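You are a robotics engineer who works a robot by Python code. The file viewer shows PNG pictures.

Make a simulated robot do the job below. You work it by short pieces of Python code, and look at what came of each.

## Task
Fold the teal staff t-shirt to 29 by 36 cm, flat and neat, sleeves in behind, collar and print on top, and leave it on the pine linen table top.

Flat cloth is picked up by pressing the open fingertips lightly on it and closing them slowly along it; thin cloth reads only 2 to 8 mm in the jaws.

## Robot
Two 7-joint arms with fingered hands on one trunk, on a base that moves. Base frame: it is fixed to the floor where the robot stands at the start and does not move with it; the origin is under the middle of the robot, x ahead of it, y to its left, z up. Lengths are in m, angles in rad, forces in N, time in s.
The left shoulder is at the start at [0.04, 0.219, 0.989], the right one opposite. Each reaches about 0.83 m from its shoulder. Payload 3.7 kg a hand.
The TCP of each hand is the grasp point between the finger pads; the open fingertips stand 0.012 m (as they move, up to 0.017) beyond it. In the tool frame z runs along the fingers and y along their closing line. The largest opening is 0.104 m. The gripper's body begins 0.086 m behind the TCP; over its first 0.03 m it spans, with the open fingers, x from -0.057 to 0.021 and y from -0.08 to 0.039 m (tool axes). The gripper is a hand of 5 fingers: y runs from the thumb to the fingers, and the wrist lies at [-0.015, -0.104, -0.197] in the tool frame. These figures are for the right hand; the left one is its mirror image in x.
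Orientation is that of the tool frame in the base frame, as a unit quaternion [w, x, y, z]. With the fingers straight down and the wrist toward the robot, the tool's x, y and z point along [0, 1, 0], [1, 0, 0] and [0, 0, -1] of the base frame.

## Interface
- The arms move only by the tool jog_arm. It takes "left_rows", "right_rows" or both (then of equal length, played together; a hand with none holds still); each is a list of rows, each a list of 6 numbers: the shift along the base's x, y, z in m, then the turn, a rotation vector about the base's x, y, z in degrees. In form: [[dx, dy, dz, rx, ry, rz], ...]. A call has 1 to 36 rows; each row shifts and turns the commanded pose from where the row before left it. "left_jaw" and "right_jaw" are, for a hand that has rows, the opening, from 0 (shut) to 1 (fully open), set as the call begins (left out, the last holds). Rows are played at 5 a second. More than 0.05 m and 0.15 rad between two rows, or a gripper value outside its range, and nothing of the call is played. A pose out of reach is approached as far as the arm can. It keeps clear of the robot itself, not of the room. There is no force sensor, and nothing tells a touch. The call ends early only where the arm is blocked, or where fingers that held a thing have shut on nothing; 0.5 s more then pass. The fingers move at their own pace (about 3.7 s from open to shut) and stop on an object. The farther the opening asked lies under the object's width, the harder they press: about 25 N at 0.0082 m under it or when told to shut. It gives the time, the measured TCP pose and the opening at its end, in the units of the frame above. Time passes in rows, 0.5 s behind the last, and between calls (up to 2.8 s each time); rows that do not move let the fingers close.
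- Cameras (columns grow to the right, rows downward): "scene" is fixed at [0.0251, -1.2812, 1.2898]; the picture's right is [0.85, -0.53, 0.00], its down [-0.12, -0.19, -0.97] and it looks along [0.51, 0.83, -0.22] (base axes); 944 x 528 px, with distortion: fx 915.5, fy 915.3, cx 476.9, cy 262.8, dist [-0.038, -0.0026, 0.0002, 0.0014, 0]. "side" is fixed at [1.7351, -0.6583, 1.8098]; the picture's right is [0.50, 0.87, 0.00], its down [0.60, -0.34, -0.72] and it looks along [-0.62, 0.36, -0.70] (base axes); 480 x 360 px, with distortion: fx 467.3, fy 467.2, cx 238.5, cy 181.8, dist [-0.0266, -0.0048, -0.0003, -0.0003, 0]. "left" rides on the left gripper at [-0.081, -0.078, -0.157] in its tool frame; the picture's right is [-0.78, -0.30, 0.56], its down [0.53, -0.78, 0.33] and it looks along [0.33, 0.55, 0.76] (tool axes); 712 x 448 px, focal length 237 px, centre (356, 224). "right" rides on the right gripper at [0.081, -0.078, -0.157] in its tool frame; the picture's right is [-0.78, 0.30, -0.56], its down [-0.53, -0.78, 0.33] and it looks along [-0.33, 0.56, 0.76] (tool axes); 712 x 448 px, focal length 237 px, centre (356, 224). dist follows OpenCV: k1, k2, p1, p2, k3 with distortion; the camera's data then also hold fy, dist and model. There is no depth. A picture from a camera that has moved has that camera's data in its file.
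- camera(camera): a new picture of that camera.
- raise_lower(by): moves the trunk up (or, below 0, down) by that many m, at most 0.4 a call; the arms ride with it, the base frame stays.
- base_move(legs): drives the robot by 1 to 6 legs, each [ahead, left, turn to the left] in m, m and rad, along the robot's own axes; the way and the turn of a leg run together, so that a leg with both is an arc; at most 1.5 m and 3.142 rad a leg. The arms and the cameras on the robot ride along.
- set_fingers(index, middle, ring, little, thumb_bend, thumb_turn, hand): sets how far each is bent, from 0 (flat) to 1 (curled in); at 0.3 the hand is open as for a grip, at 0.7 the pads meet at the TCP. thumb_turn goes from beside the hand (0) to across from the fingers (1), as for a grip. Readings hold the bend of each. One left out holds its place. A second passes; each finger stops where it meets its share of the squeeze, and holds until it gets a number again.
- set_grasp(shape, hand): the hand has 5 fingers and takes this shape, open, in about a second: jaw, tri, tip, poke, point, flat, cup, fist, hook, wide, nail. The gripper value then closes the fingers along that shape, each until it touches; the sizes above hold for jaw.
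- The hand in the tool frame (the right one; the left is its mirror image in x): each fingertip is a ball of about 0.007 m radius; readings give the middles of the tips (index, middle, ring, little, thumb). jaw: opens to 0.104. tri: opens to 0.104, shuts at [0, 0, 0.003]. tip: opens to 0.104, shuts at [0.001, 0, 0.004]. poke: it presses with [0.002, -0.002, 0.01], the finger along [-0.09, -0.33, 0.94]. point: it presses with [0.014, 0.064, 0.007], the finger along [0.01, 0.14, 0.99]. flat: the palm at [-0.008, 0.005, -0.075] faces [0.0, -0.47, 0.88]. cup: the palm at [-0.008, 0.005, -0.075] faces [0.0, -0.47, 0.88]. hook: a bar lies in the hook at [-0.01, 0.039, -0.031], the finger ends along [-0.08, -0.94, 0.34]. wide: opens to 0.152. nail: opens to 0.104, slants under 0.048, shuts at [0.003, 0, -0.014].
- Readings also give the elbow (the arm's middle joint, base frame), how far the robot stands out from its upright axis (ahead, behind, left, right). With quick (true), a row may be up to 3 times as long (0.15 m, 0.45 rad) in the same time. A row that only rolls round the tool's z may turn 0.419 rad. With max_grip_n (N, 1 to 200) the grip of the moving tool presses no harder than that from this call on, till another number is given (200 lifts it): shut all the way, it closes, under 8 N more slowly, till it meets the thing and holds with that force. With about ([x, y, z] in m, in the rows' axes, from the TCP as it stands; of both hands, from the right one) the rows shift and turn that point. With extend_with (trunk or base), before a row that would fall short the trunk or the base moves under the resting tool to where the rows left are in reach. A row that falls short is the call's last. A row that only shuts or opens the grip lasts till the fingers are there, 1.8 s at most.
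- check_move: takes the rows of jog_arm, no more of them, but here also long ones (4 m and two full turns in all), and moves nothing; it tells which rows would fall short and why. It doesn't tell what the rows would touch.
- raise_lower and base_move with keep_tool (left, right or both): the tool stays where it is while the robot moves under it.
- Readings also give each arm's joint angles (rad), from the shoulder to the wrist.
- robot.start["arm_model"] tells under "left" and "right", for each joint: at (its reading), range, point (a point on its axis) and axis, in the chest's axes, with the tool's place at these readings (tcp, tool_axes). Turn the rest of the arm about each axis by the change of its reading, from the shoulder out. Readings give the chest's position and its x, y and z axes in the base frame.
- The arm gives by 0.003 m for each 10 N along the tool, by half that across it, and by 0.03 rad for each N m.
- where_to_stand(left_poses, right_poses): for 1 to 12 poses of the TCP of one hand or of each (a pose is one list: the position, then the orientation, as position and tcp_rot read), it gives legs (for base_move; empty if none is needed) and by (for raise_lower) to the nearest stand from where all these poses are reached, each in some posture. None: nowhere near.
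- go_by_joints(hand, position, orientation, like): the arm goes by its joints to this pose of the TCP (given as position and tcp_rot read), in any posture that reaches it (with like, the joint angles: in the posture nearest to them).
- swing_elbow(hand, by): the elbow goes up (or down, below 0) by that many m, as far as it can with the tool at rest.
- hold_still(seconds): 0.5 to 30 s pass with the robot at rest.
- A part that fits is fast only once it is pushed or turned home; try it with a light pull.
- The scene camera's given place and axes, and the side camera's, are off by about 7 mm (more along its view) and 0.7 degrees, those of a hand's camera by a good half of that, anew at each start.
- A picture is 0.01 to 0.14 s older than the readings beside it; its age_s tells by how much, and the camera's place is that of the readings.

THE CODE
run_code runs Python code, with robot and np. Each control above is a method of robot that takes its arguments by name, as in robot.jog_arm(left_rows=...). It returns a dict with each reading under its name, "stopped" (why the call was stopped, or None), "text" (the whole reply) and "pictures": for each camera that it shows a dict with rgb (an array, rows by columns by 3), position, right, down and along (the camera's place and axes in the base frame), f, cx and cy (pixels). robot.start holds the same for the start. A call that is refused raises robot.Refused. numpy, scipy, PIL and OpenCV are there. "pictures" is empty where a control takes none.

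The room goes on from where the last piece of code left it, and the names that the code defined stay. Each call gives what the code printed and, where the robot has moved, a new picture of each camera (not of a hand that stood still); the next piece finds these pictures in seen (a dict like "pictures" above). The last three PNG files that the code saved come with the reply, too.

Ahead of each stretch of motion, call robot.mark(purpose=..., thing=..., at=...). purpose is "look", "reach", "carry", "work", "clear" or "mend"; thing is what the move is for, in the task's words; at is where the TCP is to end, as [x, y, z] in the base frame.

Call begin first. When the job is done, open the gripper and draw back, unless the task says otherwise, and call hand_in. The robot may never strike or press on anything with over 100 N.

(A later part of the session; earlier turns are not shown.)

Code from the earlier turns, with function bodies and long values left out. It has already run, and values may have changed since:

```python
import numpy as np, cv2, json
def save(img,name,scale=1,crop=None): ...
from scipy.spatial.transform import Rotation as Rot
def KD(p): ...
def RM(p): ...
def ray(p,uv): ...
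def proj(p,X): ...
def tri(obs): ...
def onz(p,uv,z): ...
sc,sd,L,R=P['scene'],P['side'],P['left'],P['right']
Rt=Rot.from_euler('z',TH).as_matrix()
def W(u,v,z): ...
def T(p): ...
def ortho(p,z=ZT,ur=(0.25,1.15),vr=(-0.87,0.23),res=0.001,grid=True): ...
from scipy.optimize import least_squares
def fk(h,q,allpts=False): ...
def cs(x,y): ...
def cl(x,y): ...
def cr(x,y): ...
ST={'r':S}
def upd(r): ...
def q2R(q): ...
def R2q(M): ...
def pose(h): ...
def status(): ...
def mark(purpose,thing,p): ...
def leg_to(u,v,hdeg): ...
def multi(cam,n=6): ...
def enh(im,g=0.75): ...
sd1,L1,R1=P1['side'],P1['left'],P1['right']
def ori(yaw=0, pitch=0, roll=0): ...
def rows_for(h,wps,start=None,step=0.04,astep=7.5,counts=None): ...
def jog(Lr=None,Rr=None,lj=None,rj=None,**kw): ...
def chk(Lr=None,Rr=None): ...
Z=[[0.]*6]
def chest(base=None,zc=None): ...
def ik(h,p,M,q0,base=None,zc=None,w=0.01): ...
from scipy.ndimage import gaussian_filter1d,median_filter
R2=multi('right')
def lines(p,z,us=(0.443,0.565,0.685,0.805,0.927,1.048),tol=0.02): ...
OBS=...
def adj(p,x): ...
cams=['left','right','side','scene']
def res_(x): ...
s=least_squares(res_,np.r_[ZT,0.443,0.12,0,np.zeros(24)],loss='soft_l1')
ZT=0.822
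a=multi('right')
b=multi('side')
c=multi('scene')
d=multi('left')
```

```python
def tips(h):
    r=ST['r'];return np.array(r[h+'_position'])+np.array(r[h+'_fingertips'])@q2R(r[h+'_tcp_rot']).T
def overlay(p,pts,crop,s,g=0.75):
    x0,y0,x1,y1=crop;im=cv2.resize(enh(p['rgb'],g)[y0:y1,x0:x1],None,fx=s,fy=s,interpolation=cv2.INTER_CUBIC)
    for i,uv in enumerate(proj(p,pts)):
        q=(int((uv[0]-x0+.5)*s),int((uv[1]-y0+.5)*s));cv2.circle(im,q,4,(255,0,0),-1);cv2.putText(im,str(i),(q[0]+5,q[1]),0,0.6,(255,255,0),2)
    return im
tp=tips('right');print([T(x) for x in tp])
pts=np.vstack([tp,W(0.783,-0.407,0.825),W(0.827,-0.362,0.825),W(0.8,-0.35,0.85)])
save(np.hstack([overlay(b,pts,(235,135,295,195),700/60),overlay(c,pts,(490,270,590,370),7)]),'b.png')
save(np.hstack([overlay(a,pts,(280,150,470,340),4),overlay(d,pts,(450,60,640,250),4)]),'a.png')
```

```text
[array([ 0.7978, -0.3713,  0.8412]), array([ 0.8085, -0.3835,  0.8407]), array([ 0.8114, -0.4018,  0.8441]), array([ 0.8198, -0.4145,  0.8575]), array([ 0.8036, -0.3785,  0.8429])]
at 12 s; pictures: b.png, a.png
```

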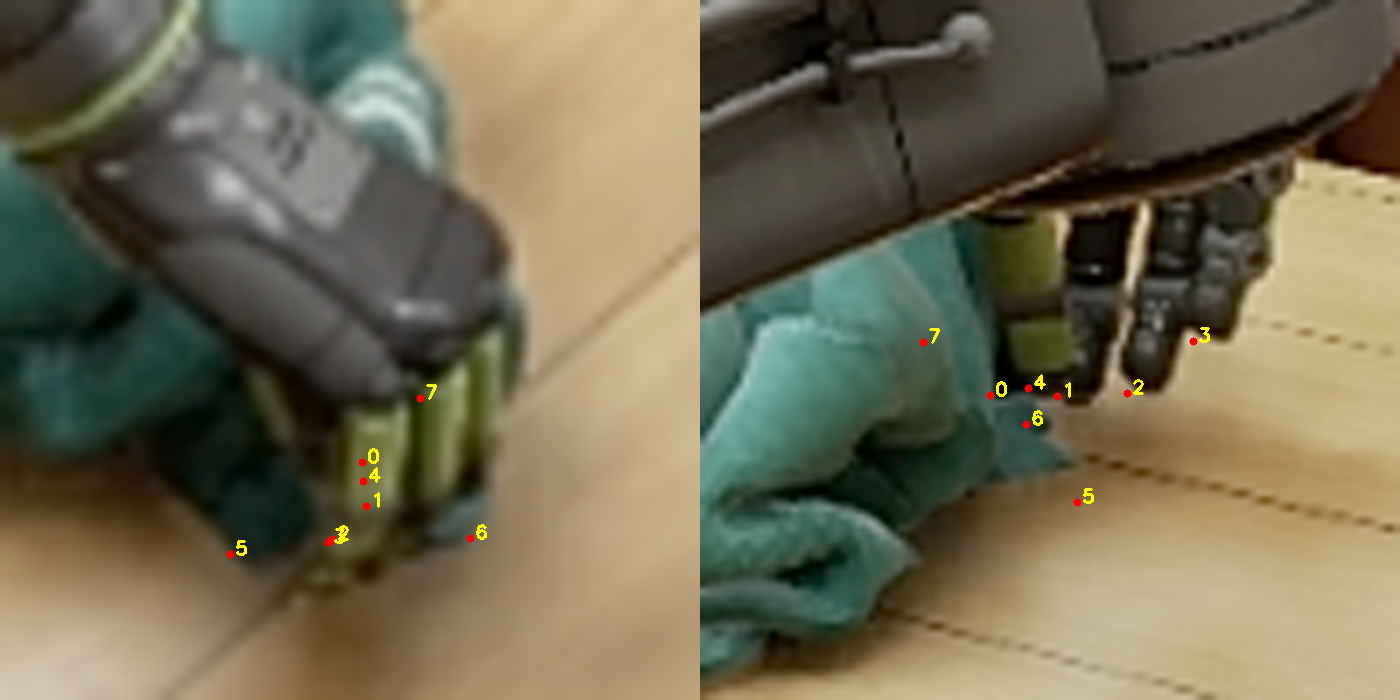

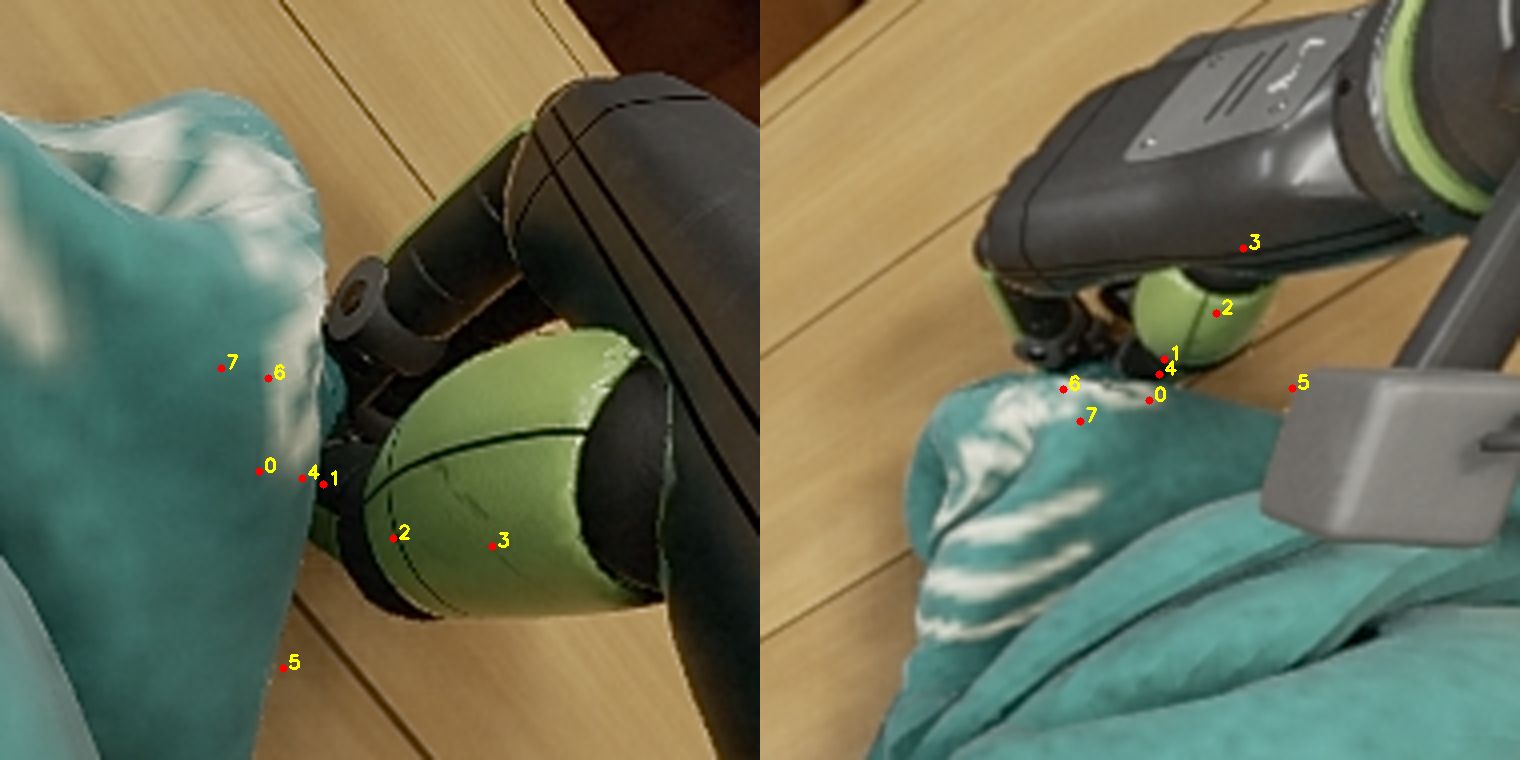

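```python
mark('mend','teal staff t-shirt',(0.795,-0.347,0.837))
r=jog(Rr=Z*1,rj=0.85);status()
r=jog(Rr=rows_for('right',[((0.795,-0.347,0.837),ori(22,0))],step=0.015));status()
r=jog(Rr=Z*2,rj=0.0);status();print(r['right_bend'],r['right_fingertips'])
```

```text
left [ 0.704 -0.151  1.046] z [-0.01  0.   -1.  ] y [ 1.    0.01 -0.01] w 0.1037 q [1.892, 0.513, -1.203, 1.356, 1.246, -1.71, 0.777] elb [0.44 0.05 1.09]
right [ 0.802 -0.376  0.845] z [ 0.05  0.02 -1.  ] y [0.93 0.38 0.05] w 0.0907 q [1.78, 0.347, -1.796, 1.115, -1.625, 0.88, -2.674] elb [ 0.47 -0.62  1.05]
t 12.9 base [ 0.1328 -0.3094] 0.1 chest [ 0.1327 -0.3071  0.988 ] [-0.226, 0.246]
left [ 0.704 -0.151  1.046] z [-0.01  0.   -1.  ] y [ 1.    0.01 -0.01] w 0.1037 q [1.892, 0.513, -1.203, 1.358, 1.246, -1.71, 0.777] elb [0.44 0.05 1.09]
right [ 0.795 -0.348  0.837] z [ 0.  0. -1.] y [0.93 0.38 0.  ] w 0.0907 q [1.77, 0.267, -1.792, 1.061, -1.604, 0.923, -2.656] elb [ 0.48 -0.59  1.05]
t 14.2 base [ 0.1328 -0.3094] 0.1 chest [ 0.1327 -0.3071  0.988 ] [-0.226, 0.246]
left [ 0.704 -0.151  1.046] z [-0.01  0.   -1.  ] y [ 1.    0.01 -0.01] w 0.1037 q [1.892, 0.513, -1.203, 1.356, 1.246, -1.71, 0.777] elb [0.44 0.05 1.09]
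right [ 0.794 -0.347  0.837] z [-0.    0.01 -1.  ] y [0.93 0.38 0.  ] w 0.014 q [1.77, 0.267, -1.792, 1.063, -1.602, 0.923, -2.656] elb [ 0.48 -0.59  1.05]
t 19.0 base [ 0.1328 -0.3094] 0.1 chest [ 0.1328 -0.3069  0.988 ] [-0.226, 0.246]
[0.55, 0.72, 0.65, 0.45, 0.81, 1.0] [[0.0047, 0.0261, 0.0039], [-0.0103, -0.0011, 0.003], [-0.0279, 0.0127, 0.0], [-0.0425, 0.041, -0.0127], [0.0068, 0.0034, -0.0039]]
at 19 s; pictures: scene, right, side
```

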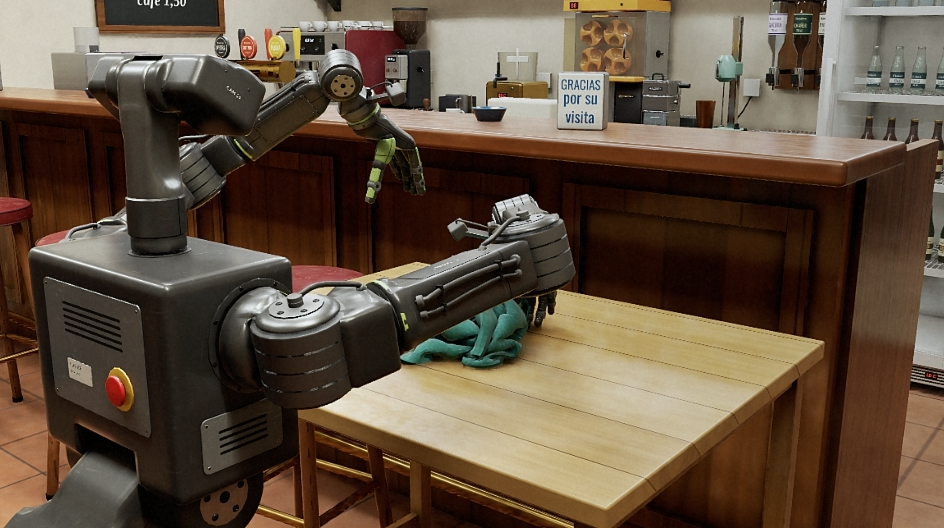

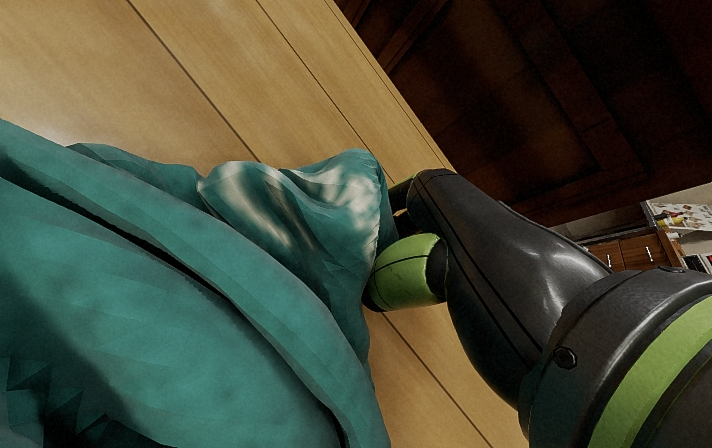

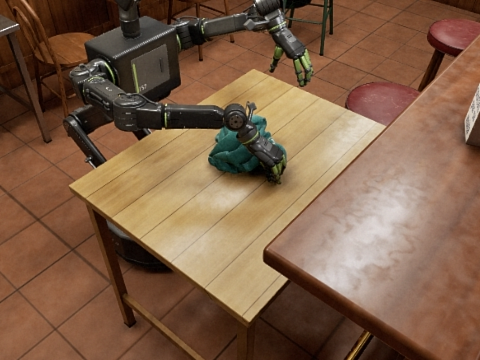

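```python
mark('work','teal staff t-shirt',(0.65,-0.42,1.62))
r=upd(robot.raise_lower(by=0.23));status()
rw=rows_for('right',[((0.72,-0.40,1.3),ori(22,25)),((0.65,-0.42,1.62),ori(22,55))])
lw=rows_for('left',[((0.48,-0.04,1.25),ori(25,0,-80))])
if chk(lw,rw):
    r=jog(lw,rw);status()
```

```text
left [ 0.704 -0.151  1.275] z [-0.01  0.   -1.  ] y [ 1.    0.01 -0.01] w 0.1037 q [1.89, 0.517, -1.199, 1.368, 1.246, -1.712, 0.784] elb [0.44 0.05 1.31]
right [ 0.795 -0.348  1.066] z [-0.    0.01 -1.  ] y [0.93 0.38 0.  ] w 0.011 q [1.777, 0.271, -1.803, 1.072, -1.599, 0.918, -2.649] elb [ 0.48 -0.59  1.28]
t 23.0 base [ 0.1328 -0.3094] 0.1 chest [ 0.1351 -0.3068  1.2185] [-0.456, 0.016]
16 rows: every row is in reach
left [ 0.478 -0.04   1.251] z [ 0.42 -0.89 -0.17] y [ 0.9   0.43 -0.  ] w 0.1037 q [1.497, 2.105, -1.267, 2.512, 2.004, -0.255, 1.251] elb [0.03 0.19 1.24]
right [ 0.649 -0.42   1.621] z [ 0.76  0.3  -0.57] y [0.53 0.21 0.82] w 0.0103 q [2.499, 0.593, -1.449, 1.286, -1.716, 0.932, -2.541] elb [ 0.33 -0.69  1.44]
t 27.9 base [ 0.1328 -0.3094] 0.1 chest [ 0.1313 -0.3062  1.2183] [-0.456, 0.016]
at 28 s; pictures: scene, right, left, side
```

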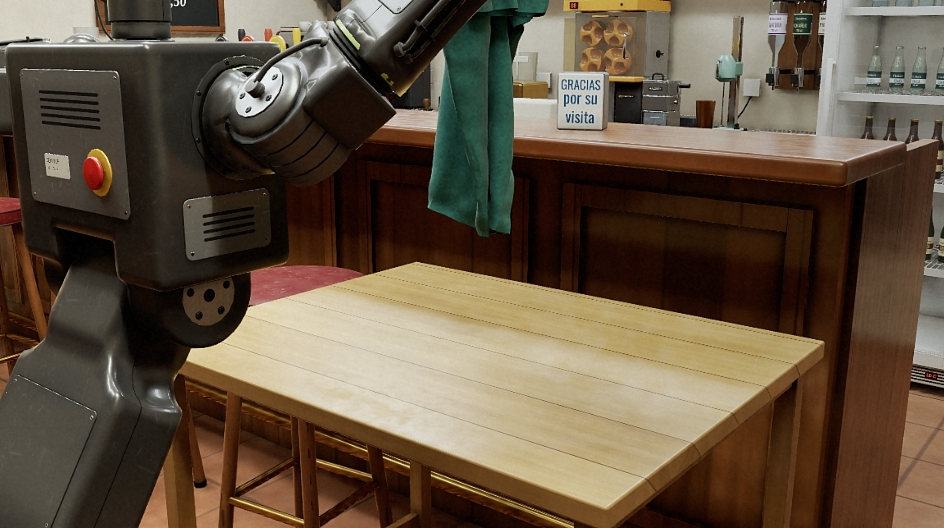

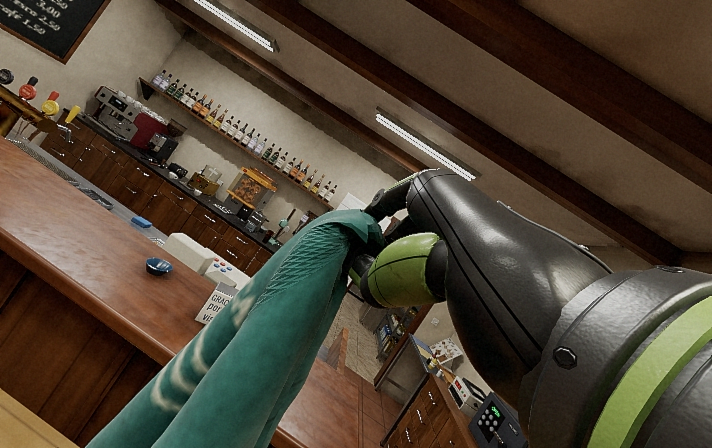

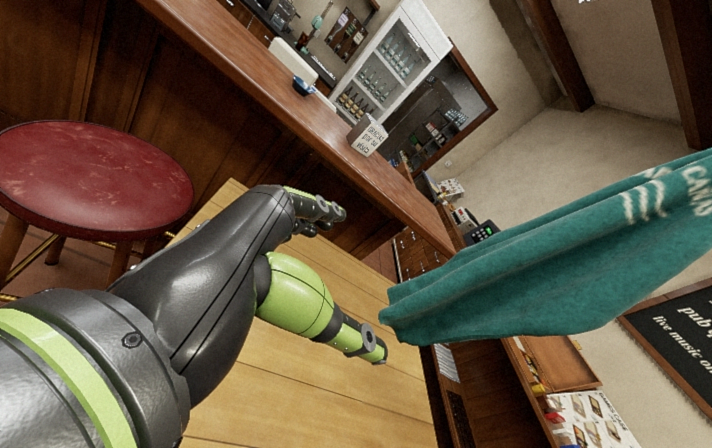

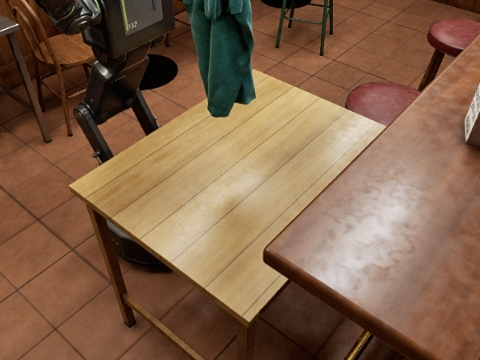

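```python
def virt(p,target,fov=60,size=(900,1100),g=0.75):
    o=np.array(p['position']);a=W(*target)-o;a/=np.linalg.norm(a);rt=np.cross(a,[0,0,1.]);rt/=np.linalg.norm(rt);dn=np.cross(a,rt)
    w,h=size;f=h/2/np.tan(np.radians(fov/2));xs,ys=np.meshgrid(np.arange(w)-w/2,np.arange(h)-h/2)
    X=o+a+xs.reshape(-1,1)/f*rt+ys.reshape(-1,1)/f*dn
    uv=proj(p,X).astype(np.float32)
    im=cv2.remap(p['rgb'],uv[:,0].reshape(h,w),uv[:,1].reshape(h,w),cv2.INTER_CUBIC)
    return dict(position=o,right=rt,down=dn,along=a,f=f,cx=w/2,cy=h/2,rgb=enh(im,g))
def snap(n=4): return {k:multi(k,n) for k in ['scene','side','left','right']}
Q=snap()
vl=virt(Q['left'],(0.65,-0.42,1.3),60,(700,1100));vr=virt(Q['right'],(0.65,-0.42,1.52),70,(900,1100))
save(np.hstack([vl['rgb'],vr['rgb']]),'a.png')
save(np.hstack([cv2.resize(enh(Q['scene']['rgb'])[0:250,400:570],None,fx=4,fy=4,interpolation=cv2.INTER_CUBIC),cv2.resize(enh(Q['side']['rgb'])[0:125,170:270],None,fx=8,fy=8,interpolation=cv2.INTER_CUBIC)]),'b.png')
print(tri([(Q['scene'],(484,236)),(Q['side'],(217,117))]))
```

```text
(array([ 0.7392, -0.1597,  1.0133]), [0.0132, 0.0132])
at 30 s; pictures: a.png, b.png
```

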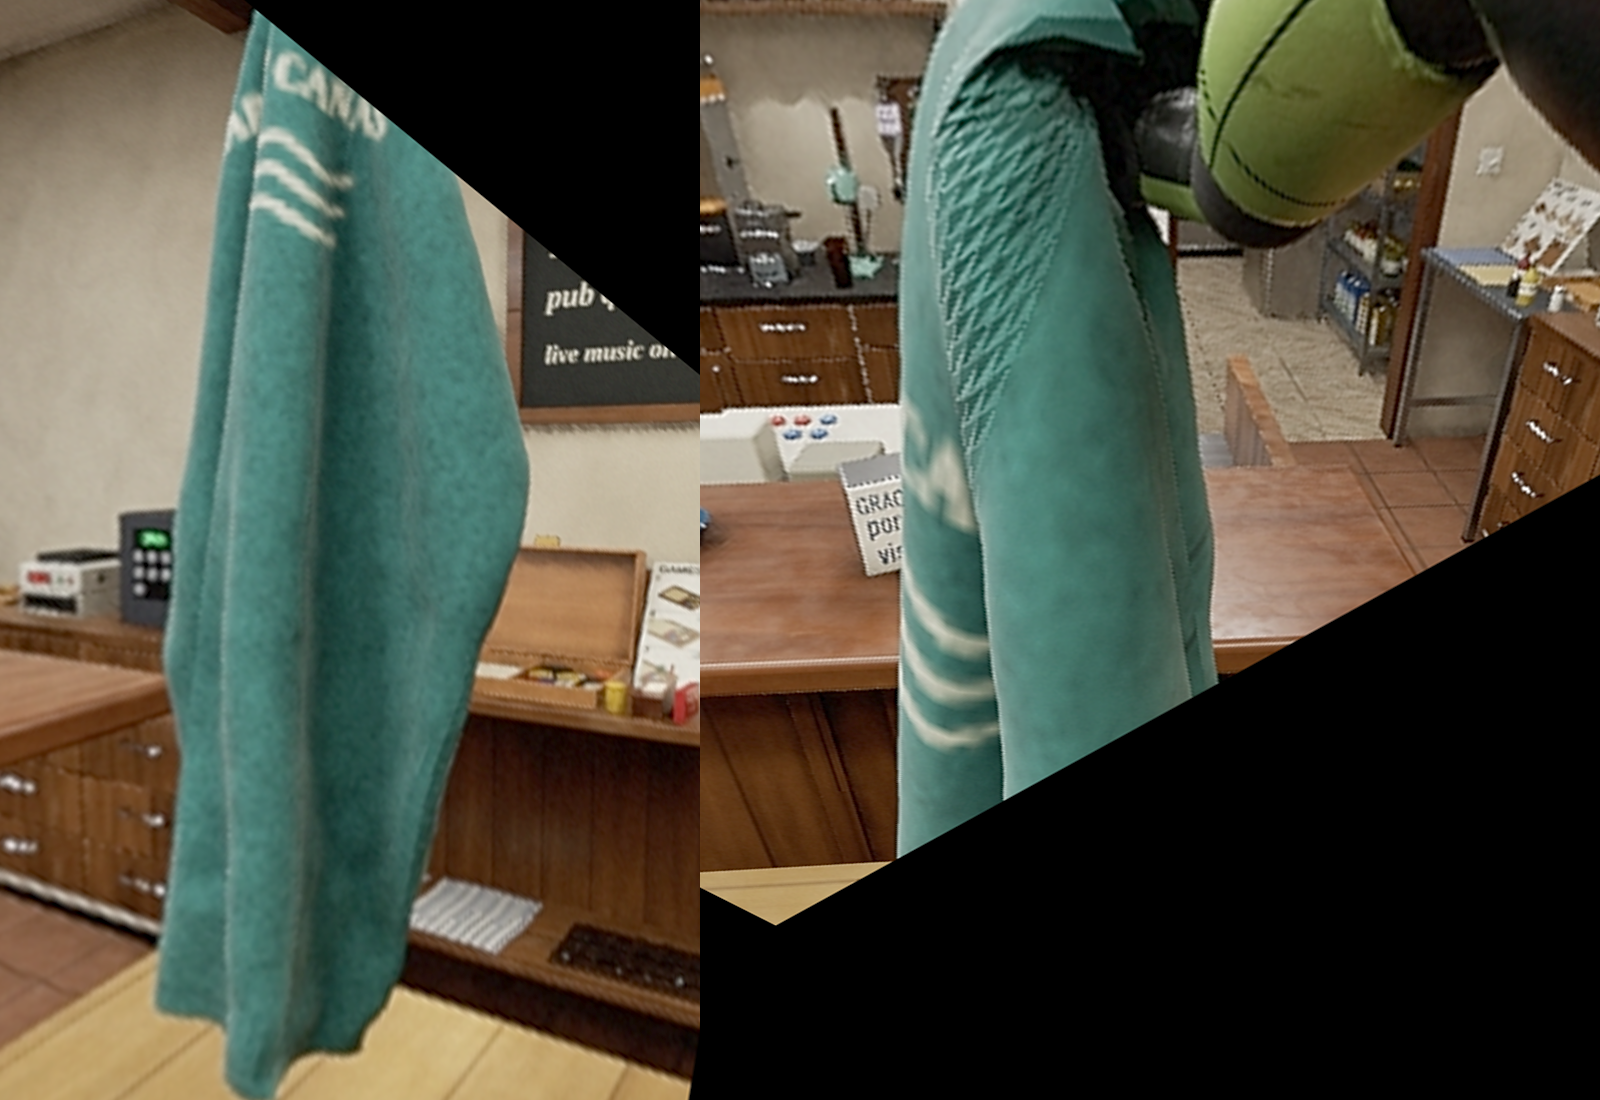

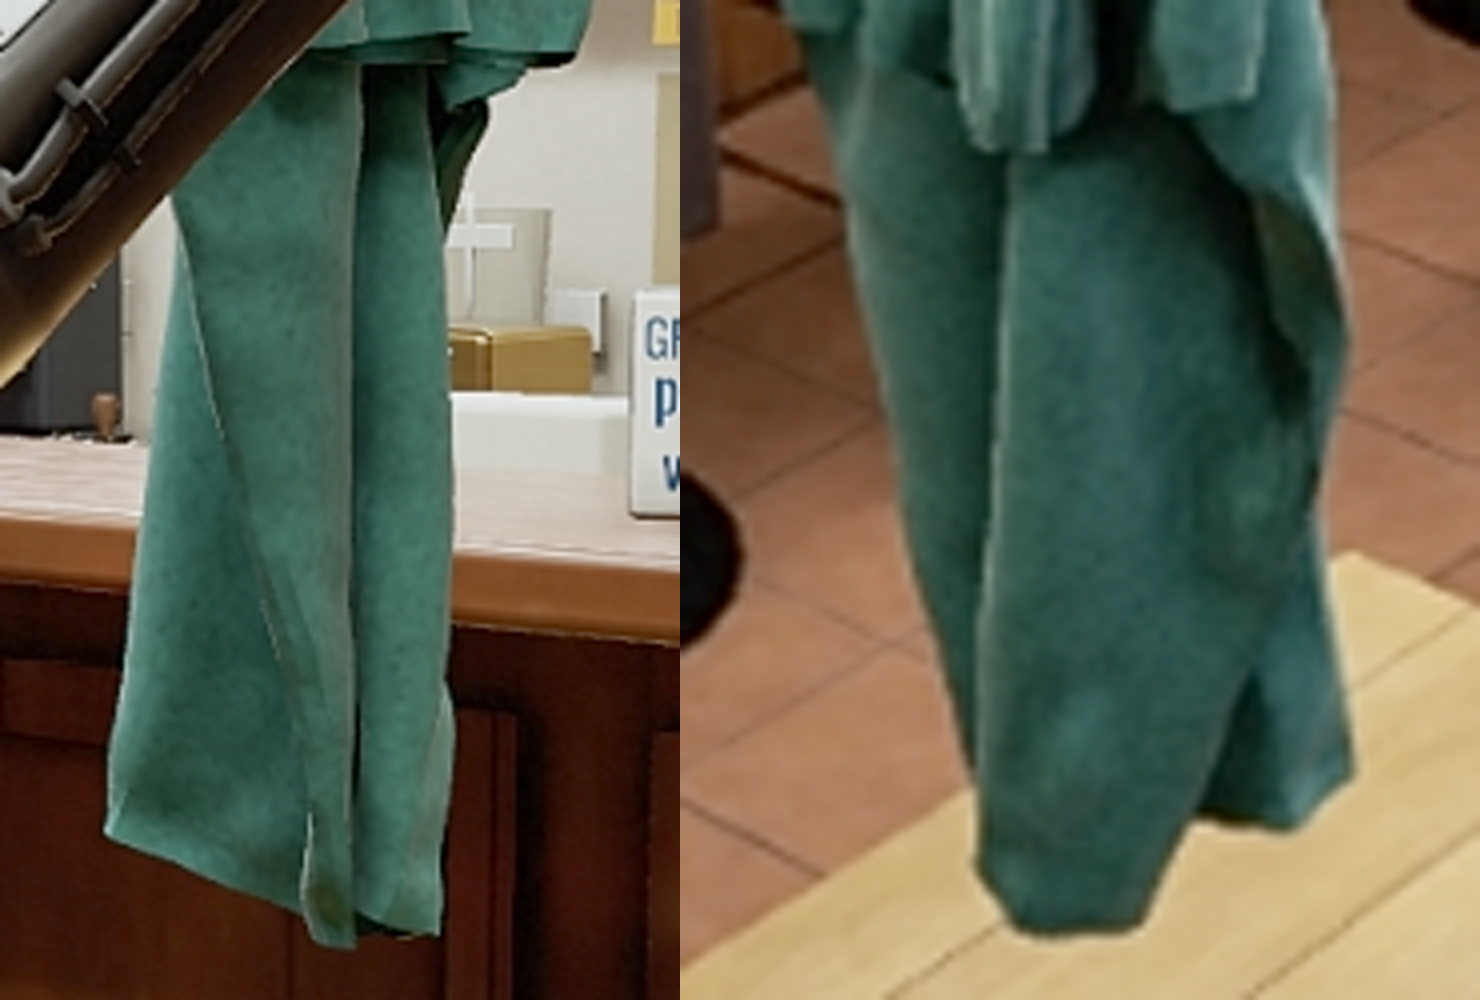

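```python
mark('carry','teal staff t-shirt',(0.68,-0.64,1.43))
rw=rows_for('right',[((0.68,-0.64,1.43),ori(15,45))],step=0.035)
if chk(None,rw):
    r=jog(None,rw+Z*3);status()
Q=snap()
vl=virt(Q['left'],(0.68,-0.64,1.15),55,(700,1100))
save(vl['rgb'],'a.png')
save(np.hstack([cv2.resize(enh(Q['scene']['rgb'])[0:420,500:720],None,fx=3,fy=3,interpolation=cv2.INTER_CUBIC),cv2.resize(enh(Q['side']['rgb'])[0:210,80:200],None,fx=6,fy=6,interpolation=cv2.INTER_CUBIC)]),'b.png')
```

```text
9 rows: every row is in reach
left [ 0.478 -0.041  1.251] z [ 0.42 -0.89 -0.17] y [ 0.9   0.43 -0.  ] w 0.1037 q [1.497, 2.105, -1.269, 2.512, 2.004, -0.255, 1.25] elb [0.03 0.19 1.24]
right [ 0.68  -0.639  1.43 ] z [ 0.68  0.18 -0.71] y [0.69 0.18 0.7 ] w 0.0103 q [2.258, 1.176, -1.506, 1.604, -1.614, 0.867, -2.838] elb [ 0.28 -0.81  1.31]
t 33.2 base [ 0.1328 -0.3094] 0.1 chest [ 0.1313 -0.3073  1.2181] [-0.456, 0.016]
at 35 s; pictures: scene, right, side, a.png, b.png
```

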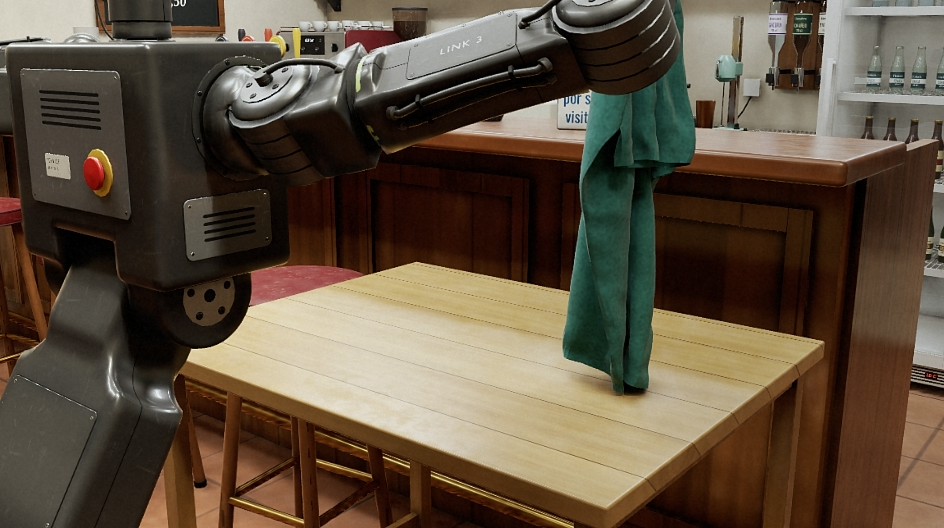

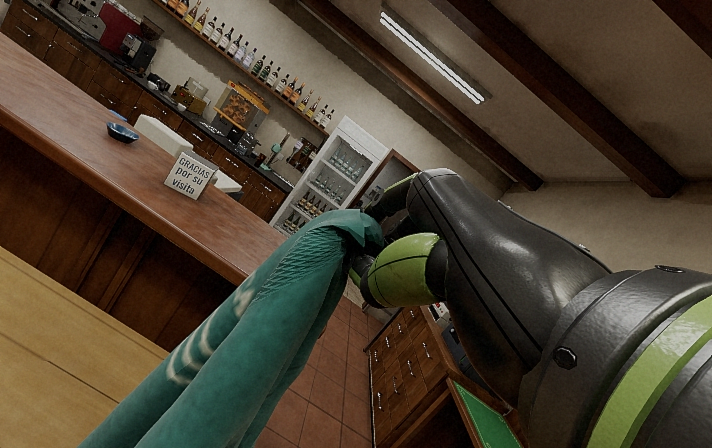

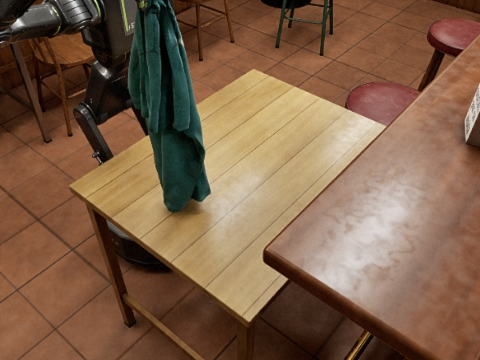

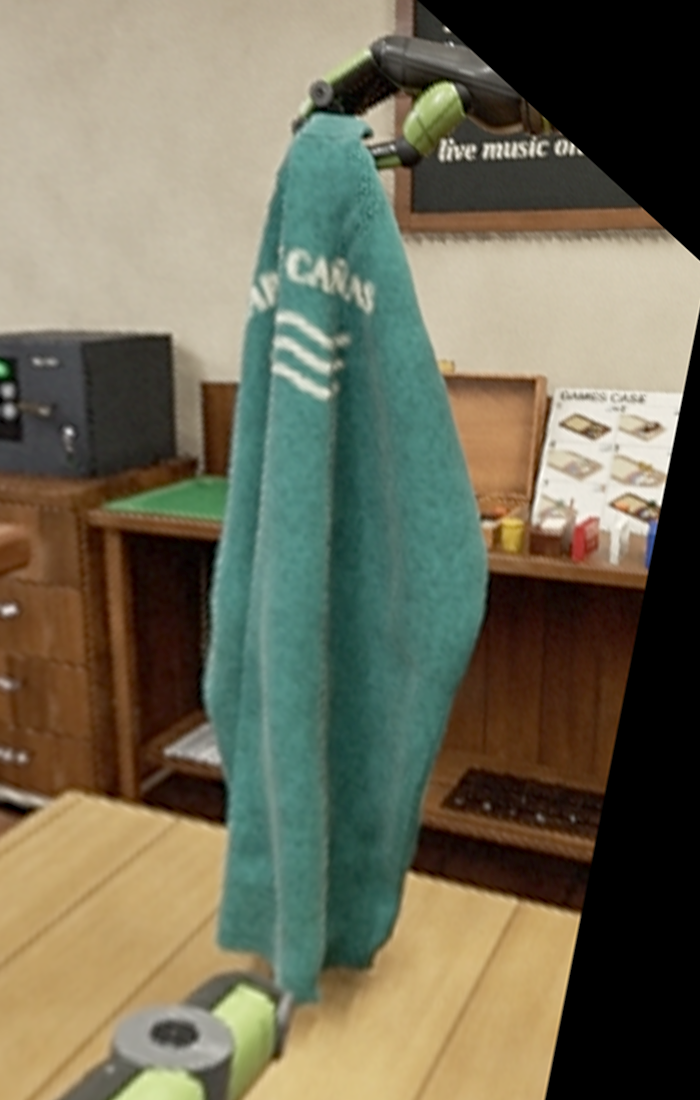

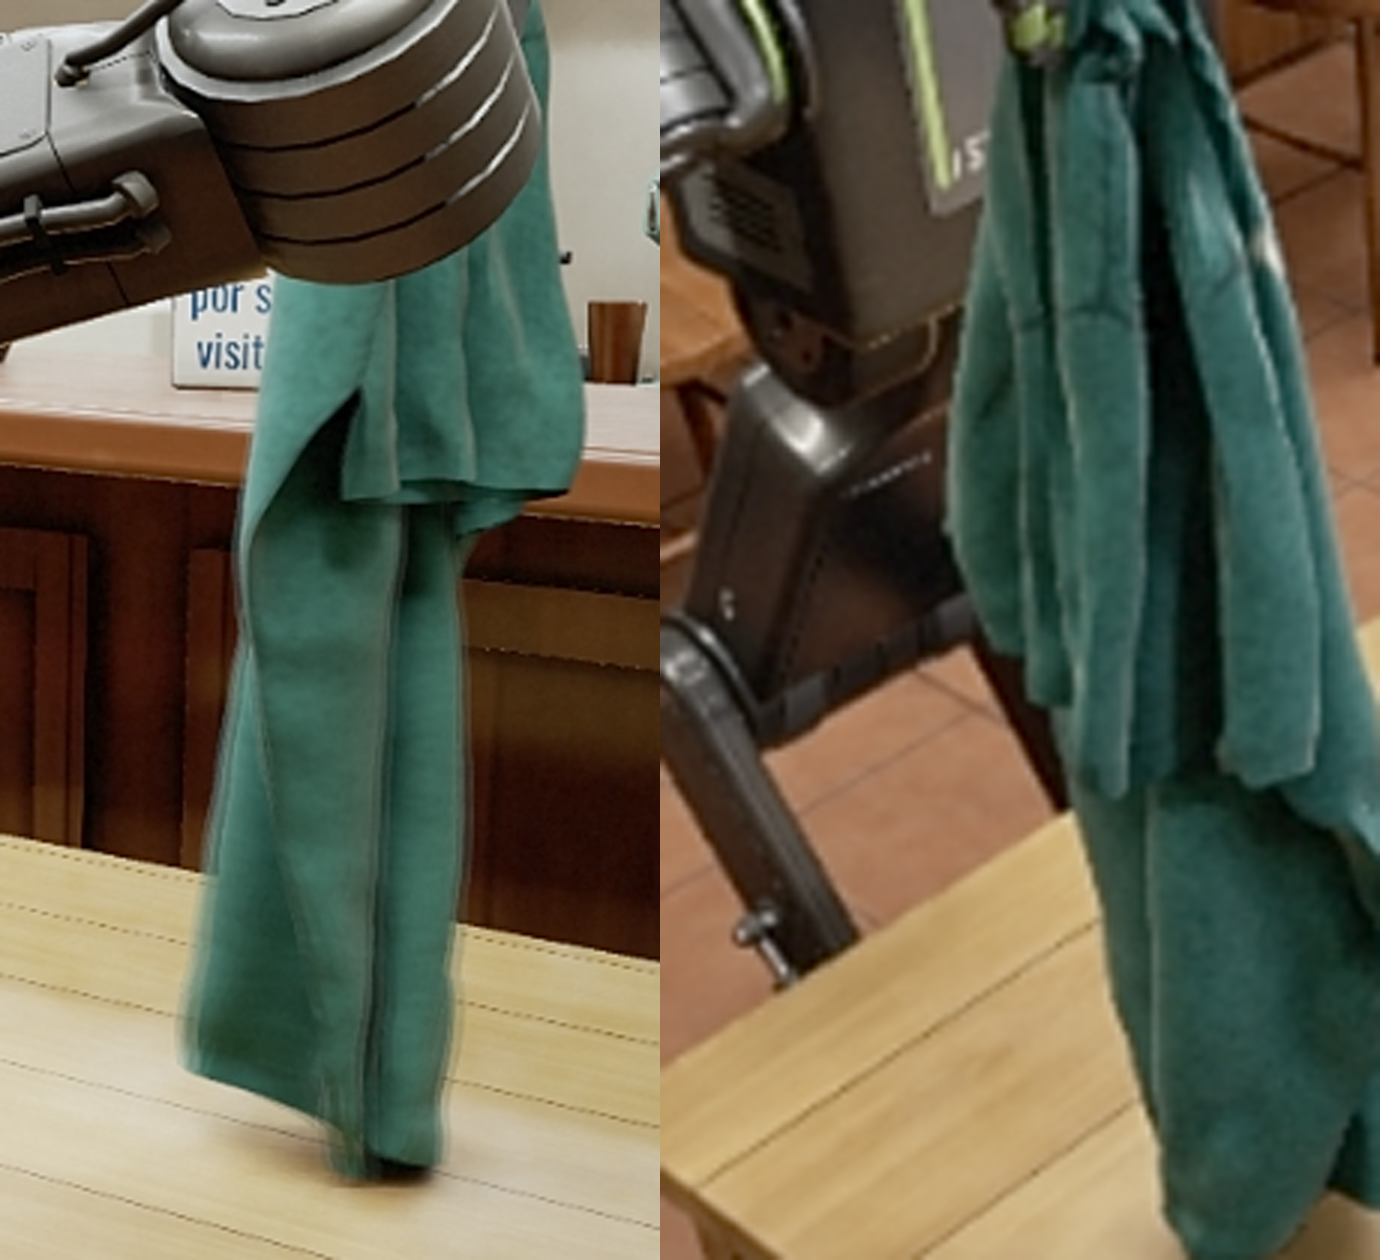

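```python
Q=snap(1)
save(np.hstack([cv2.resize(enh(Q['scene']['rgb'])[0:210,560:720],None,fx=5,fy=5,interpolation=cv2.INTER_CUBIC),cv2.resize(enh(Q['side']['rgb'])[0:150,115:215],None,fx=7,fy=7,interpolation=cv2.INTER_CUBIC)]),'b.png')
def onplane(p,uv,ax,val):
    o,d=ray(p,uv);o=Rt.T@o;d=Rt.T@d;return (o+d*(val-o[ax])/d[ax]).round(3)
for nm,uv in [('near sh',(153.3,52.5)),('far sh',(175.8,45.8)),('near cuff',(155,131)),('far cuff',(186,129))]:
    print(nm,[onplane(Q['side'],uv,1,v) for v in (-0.64,-0.67,-0.70)])
for uv in [(689,163),(615,166),(672,172)]: print([onplane(Q['scene'],uv,1,v) for v in (-0.64,-0.67,-0.70)])
qR=np.array(ST['r']['right_joint angles'])
for p,M in [((0.62,-0.40,1.45),ori(-90,10)),((0.60,-0.42,1.45),ori(-110,0)),((0.62,-0.42,1.45),ori(-90,30)),((0.64,-0.42,1.45),ori(-75,30)),((0.64,-0.45,1.45),ori(-100,0,-25)),((0.64,-0.45,1.45),ori(-100,0,25))]:
    print(p,M[:,2].round(2),ik('right',p,M,qR));chk(None,rows_for('right',[(p,M)]))
```

```text
near sh [array([ 0.68 , -0.64 ,  1.317]), array([ 0.717, -0.67 ,  1.343]), array([ 0.755, -0.7  ,  1.368])]
far sh [array([ 0.753, -0.64 ,  1.358]), array([ 0.787, -0.67 ,  1.381]), array([ 0.821, -0.7  ,  1.405])]
near cuff [array([ 0.643, -0.64 ,  1.088]), array([ 0.683, -0.67 ,  1.126]), array([ 0.723, -0.7  ,  1.163])]
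far cuff [array([ 0.76 , -0.64 ,  1.152]), array([ 0.793, -0.67 ,  1.186]), array([ 0.827, -0.7  ,  1.221])]
[array([ 0.802, -0.64 ,  1.135]), array([ 0.738, -0.67 ,  1.143]), array([ 0.674, -0.7  ,  1.151])]
[array([ 0.59 , -0.64 ,  1.151]), array([ 0.537, -0.67 ,  1.158]), array([ 0.484, -0.7  ,  1.165])]
[array([ 0.749, -0.64 ,  1.127]), array([ 0.688, -0.67 ,  1.136]), array([ 0.627, -0.7  ,  1.144])]
(0.62, -0.4, 1.45) [ 0.   -0.17 -0.98] (array([ 2.69954585, -0.20883307, -2.54563   ,  0.82329432, -0.94998485,
        1.98713   , -1.35641706]), 0.07561546835035761, array([ 0.31669233, -0.44870863,  1.49021794]))
15 rows: right hand would fall short: row 13, 14, 15 (row 13: joint 3, 6 at its end (1 is at the shoulder); short by 0.005 m and 0.035 rad; no clear posture reaches the last pose from here; it does with the base 0.318 m ahead and 0.318 to the left; it does with the tool turned by [0.175, -0.489, 0.087] rad about the base axes; with extend_with the robot looks for a place from which the rows are in reach)
(0.6, -0.42, 1.45) [ 0.  0. -1.] (array([ 2.77018475, -0.0716697 , -2.54563   ,  0.99831947, -0.71491645,
        1.98713   , -0.92391075]), 0.10574003579891687, array([ 0.29995482, -0.49154433,  1.50698739]))
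18 rows: right hand would fall short: row 15, 16, 17, 18 (row 15: joint 3, 6 at its end (1 is at the shoulder); short by 0.014 m and 0.122 rad; no clear posture reaches the last pose from here; it does with the base 0.318 m ahead and 0.318 to the left; with extend_with the robot looks for a place from which the rows are in reach)
(0.62, -0.42, 1.45) [ 0.   -0.5  -0.87] (array([ 2.69251346, -0.2576949 , -2.54563   ,  0.92837934, -1.24718392,
        1.98713   , -1.44178143]), 0.07414367902847441, array([ 0.31680161, -0.43376025,  1.48546444]))
15 rows: right hand would fall short: row 14, 15 (row 14: joint 3, 6 at its end (1 is at the shoulder); short by 0.013 m and 0.105 rad; no clear posture reaches the last pose from here; it does with the base 0.0 m ahead and 0.2 to the left; it does with the tool turned by [0.157, -0.419, 0.262] rad about the base axes; with extend_with the robot looks for a place from which the rows are in reach)
(0.64, -0.42, 1.45) [ 0.13 -0.48 -0.87] (array([ 2.56543582, -0.32875281, -2.54563   ,  0.6261866 , -1.34627964,
        1.98713   , -1.71377384]), 0.014250114407323537, array([ 0.34544426, -0.41241039,  1.45861529]))
13 rows: right hand would fall short: row 13 (row 13: the arm would meet the robot's body; short by 0.01 m and 0.07 rad; no clear posture reaches the last pose from here; it does with the base 0.071 m ahead and 0.071 to the left; it does with the tool turned by [0.122, -0.192, 0.14] rad about the base axes; with extend_with the robot looks for a place from which the rows are in reach)
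(0.64, -0.45, 1.45) [-0.42  0.07 -0.91] (array([ 2.64384646,  0.01132171, -2.54563   ,  0.95779859, -0.80377502,
        1.98713   , -1.33193825]), 0.1710741109158677, array([ 0.33607715, -0.51780258,  1.48987316]))
18 rows: right hand would fall short: row 13, 14, 15, 16, 17, 18 (row 13: joint 3, 6 at its end (1 is at the shoulder); short by 0.008 m and 0.105 rad; no clear posture reaches the last pose from here; it does with the base 0.212 m ahead and 0.212 to the left; with extend_with the robot looks for a place from which the rows are in reach)
(0.64, -0.45, 1.45) [ 0.42 -0.07 -0.91] (array([ 2.64140303, -0.16525313, -2.54562984,  0.64774775, -1.00338485,
        1.98713   , -1.07622364]), 0.00449614284218235, array([ 0.33369093, -0.46218927,  1.48393074]))
16 rows: every row is in reach
at 35 s; pictures: scene, side, b.png
```

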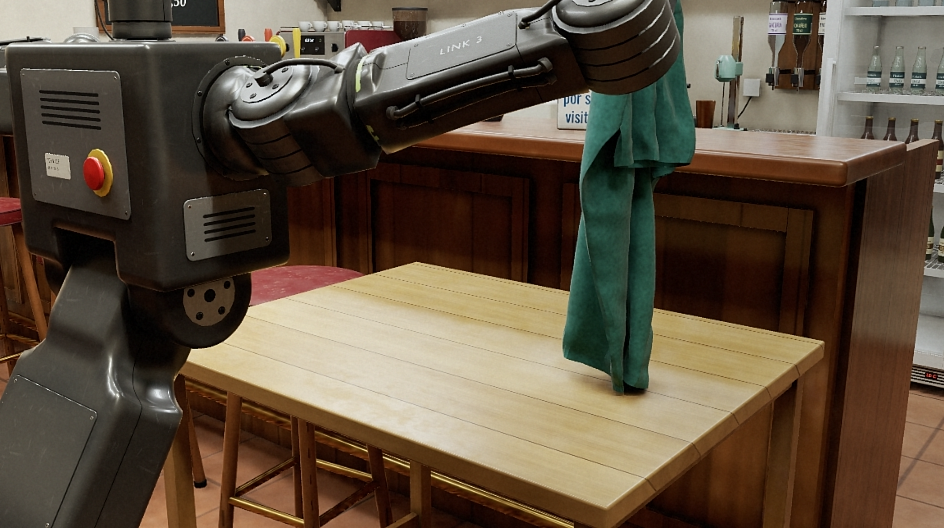

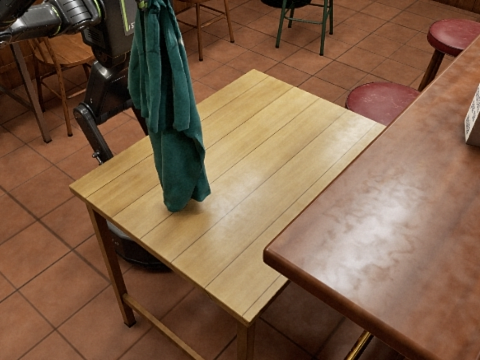

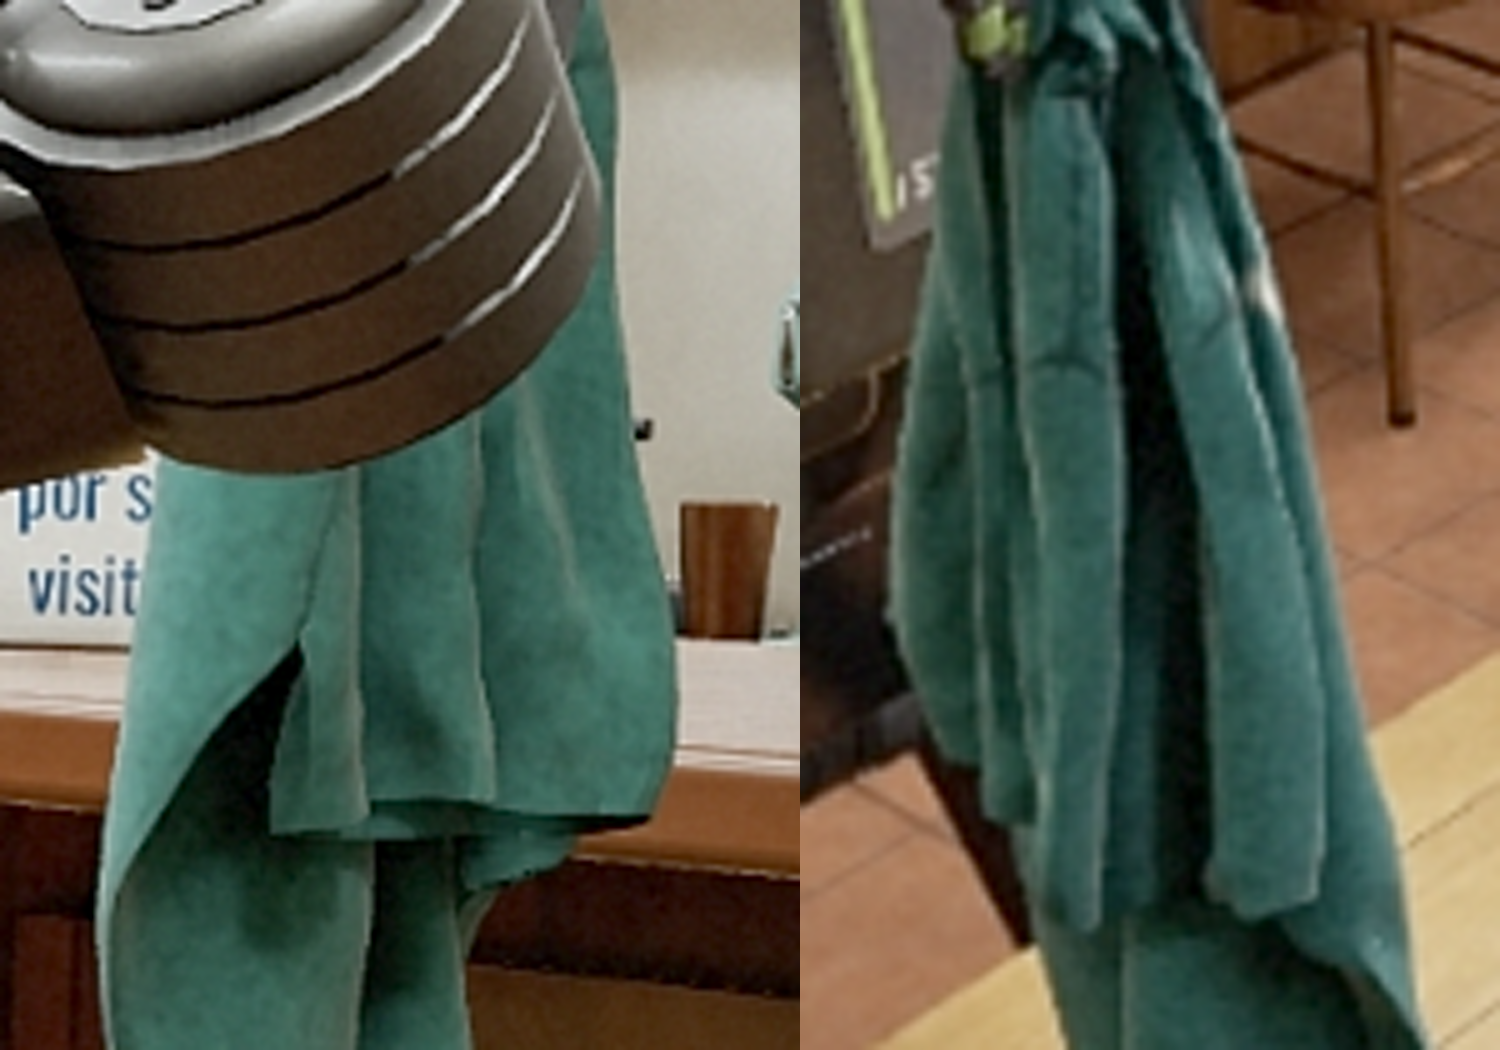

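```python
qL=np.array(ST['r']['left_joint angles'])
for p,M in [((0.66,-0.38,1.45),ori(100,55)),((0.62,-0.36,1.45),ori(100,45)),((0.62,-0.36,1.45),ori(90,60)),((0.62,-0.36,1.5),ori(90,70)),((0.62,-0.36,1.45),ori(80,60)),((0.62,-0.36,1.45),ori(100,45,-20)),((0.62,-0.36,1.45),ori(100,45,20))]:
    print(p,M[:,2].round(2),ik('right',p,M,qR));chk(None,rows_for('right',[(p,M)]))
for p,M in [((0.62,-0.2,1.33),ori(0,0,-90)),((0.62,-0.3,1.33),ori(0,0,-90)),((0.62,-0.3,1.33),ori(-15,0,-90))]:
    print(p,M[:,2].round(2),ik('left',p,M,qL));chk(rows_for('left',[(p,M)]))
```

```text
(0.66, -0.38, 1.45) [-0.14  0.81 -0.57] (array([ 1.42310462,  0.08571581,  0.12258728,  1.53543373, -1.56053933,
        1.62267936, -2.98197   ]), 0.16881532846999145, array([ 0.48566404, -0.5549863 ,  1.19229979]))
12 rows: right hand would fall short: row 2, 3, 4, 5, 6, 7, 8, 9, 10, 11, 12 (row 2: joint 7 at its end (1 is at the shoulder); short by 0.012 m and 0.07 rad; another posture of the arm reaches the last pose; with extend_with the robot looks for a place from which the rows are in reach)
(0.62, -0.36, 1.45) [-0.12  0.7  -0.71] (array([ 1.50320114,  0.03442388,  0.11211861,  1.52678494, -1.55874646,
        1.79232327, -2.98197   ]), 0.1462675811218843, array([ 0.48786625, -0.53853055,  1.21755995]))
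12 rows: right hand would fall short: row 2, 3, 4, 5, 6, 7, 8, 9, 10, 11, 12 (row 2: joint 7 at its end (1 is at the shoulder); short by 0.011 m and 0.07 rad; another posture of the arm reaches the last pose; with extend_with the robot looks for a place from which the rows are in reach)
(0.62, -0.36, 1.45) [ 0.    0.87 -0.5 ] (array([ 1.36942018,  0.26168263, -0.12462806,  1.70849451, -1.55820339,
        1.27573379, -2.98197   ]), 0.11428946567264699, array([ 0.4752297 , -0.60506885,  1.1771739 ]))
11 rows: right hand would fall short: row 3, 4, 5, 6, 7, 8, 9, 10, 11 (row 3: joint 7 at its end (1 is at the shoulder); short by 0.023 m and 0.105 rad; another posture of the arm reaches the last pose; with extend_with the robot looks for a place from which the rows are in reach)
(0.62, -0.36, 1.5) [ 0.    0.94 -0.34] (array([ 1.39550082,  0.26315905, -0.13930226,  1.67443271, -1.5575818 ,
        1.08604679, -2.98197   ]), 0.10654628575532017, array([ 0.47616454, -0.60523568,  1.18510824]))
11 rows: right hand would fall short: row 3, 4, 5, 6, 7, 8, 9, 10, 11 (row 3: joint 7 at its end (1 is at the shoulder); short by 0.018 m and 0.087 rad; another posture of the arm reaches the last pose; with extend_with the robot looks for a place from which the rows are in reach)
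(0.62, -0.36, 1.45) [ 0.15  0.85 -0.5 ] (array([ 1.41020007,  0.46129543, -0.35349553,  1.75621699, -1.55511811,
        1.02293518, -2.98197   ]), 0.08328922336753448, array([ 0.45689506, -0.66040717,  1.19176289]))
9 rows: right hand would fall short: row 3, 4, 5, 6, 7, 8, 9 (row 3: joint 7 at its end (1 is at the shoulder); short by 0.018 m and 0.07 rad; another posture of the arm reaches the last pose; with extend_with the robot looks for a place from which the rows are in reach)
(0.62, -0.36, 1.45) [ 0.22  0.71 -0.66] (array([ 1.59354188,  0.55019188, -0.54971496,  1.82343634, -1.56193754,
        1.05299741, -2.98197   ]), 0.13833854482647417, array([ 0.44582734, -0.68234376,  1.24248794]))
10 rows: right hand would fall short: row 2, 3, 4, 5, 6, 7, 8, 9, 10 (row 2: joint 7 at its end (1 is at the shoulder); short by 0.009 m and 0.052 rad; another posture of the arm reaches the last pose; with extend_with the robot looks for a place from which the rows are in reach)
(0.62, -0.36, 1.45) [-0.45  0.59 -0.66] (array([ 1.53794091, -0.11412159,  0.3253879 ,  1.23220159, -1.47696606,
        1.98713   , -2.98197   ]), 0.1303887379840173, array([ 0.48657553, -0.49561018,  1.22768978]))
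14 rows: right hand would fall short: row 2, 3, 4, 5, 6, 7, 8, 9, 10, 11, 12, 13, 14 (row 2: joint 7 at its end (1 is at the shoulder); short by 0.014 m and 0.087 rad; no clear posture reaches the last pose from here; it does with the base 0.1 m ahead and 0.0 to the left; it does with the tool turned by [0.367, 0.349, -0.122] rad about the base axes; with extend_with the robot looks for a place from which the rows are in reach)
(0.62, -0.2, 1.33) [ 0. -1. -0.] (array([ 1.62324374,  1.15554605, -1.30568746,  1.982075  ,  1.98830203,
       -0.28774469,  1.31264148]), 0.0005070336522496732, array([0.31480569, 0.19512179, 1.23133735]))
6 rows: every row is in reach
(0.62, -0.3, 1.33) [ 0. -1. -0.] (array([ 1.44949074,  0.84734627, -1.08033851,  2.01234523,  1.12180225,
       -0.45861247,  2.07335004]), 0.0024025423336978663, array([0.39242097, 0.1387805 , 1.2009189 ]))
8 rows: every row is in reach
(0.62, -0.3, 1.33) [-0.26 -0.97 -0.  ] (array([ 1.52290433,  0.82929883, -1.19014889,  1.80273181,  2.18112275,
       -0.40088994,  1.04667424]), 0.0011144138834558327, array([0.39772866, 0.13410841, 1.21508879]))
8 rows: every row is in reach
at 35 s; pictures: scene, side
```

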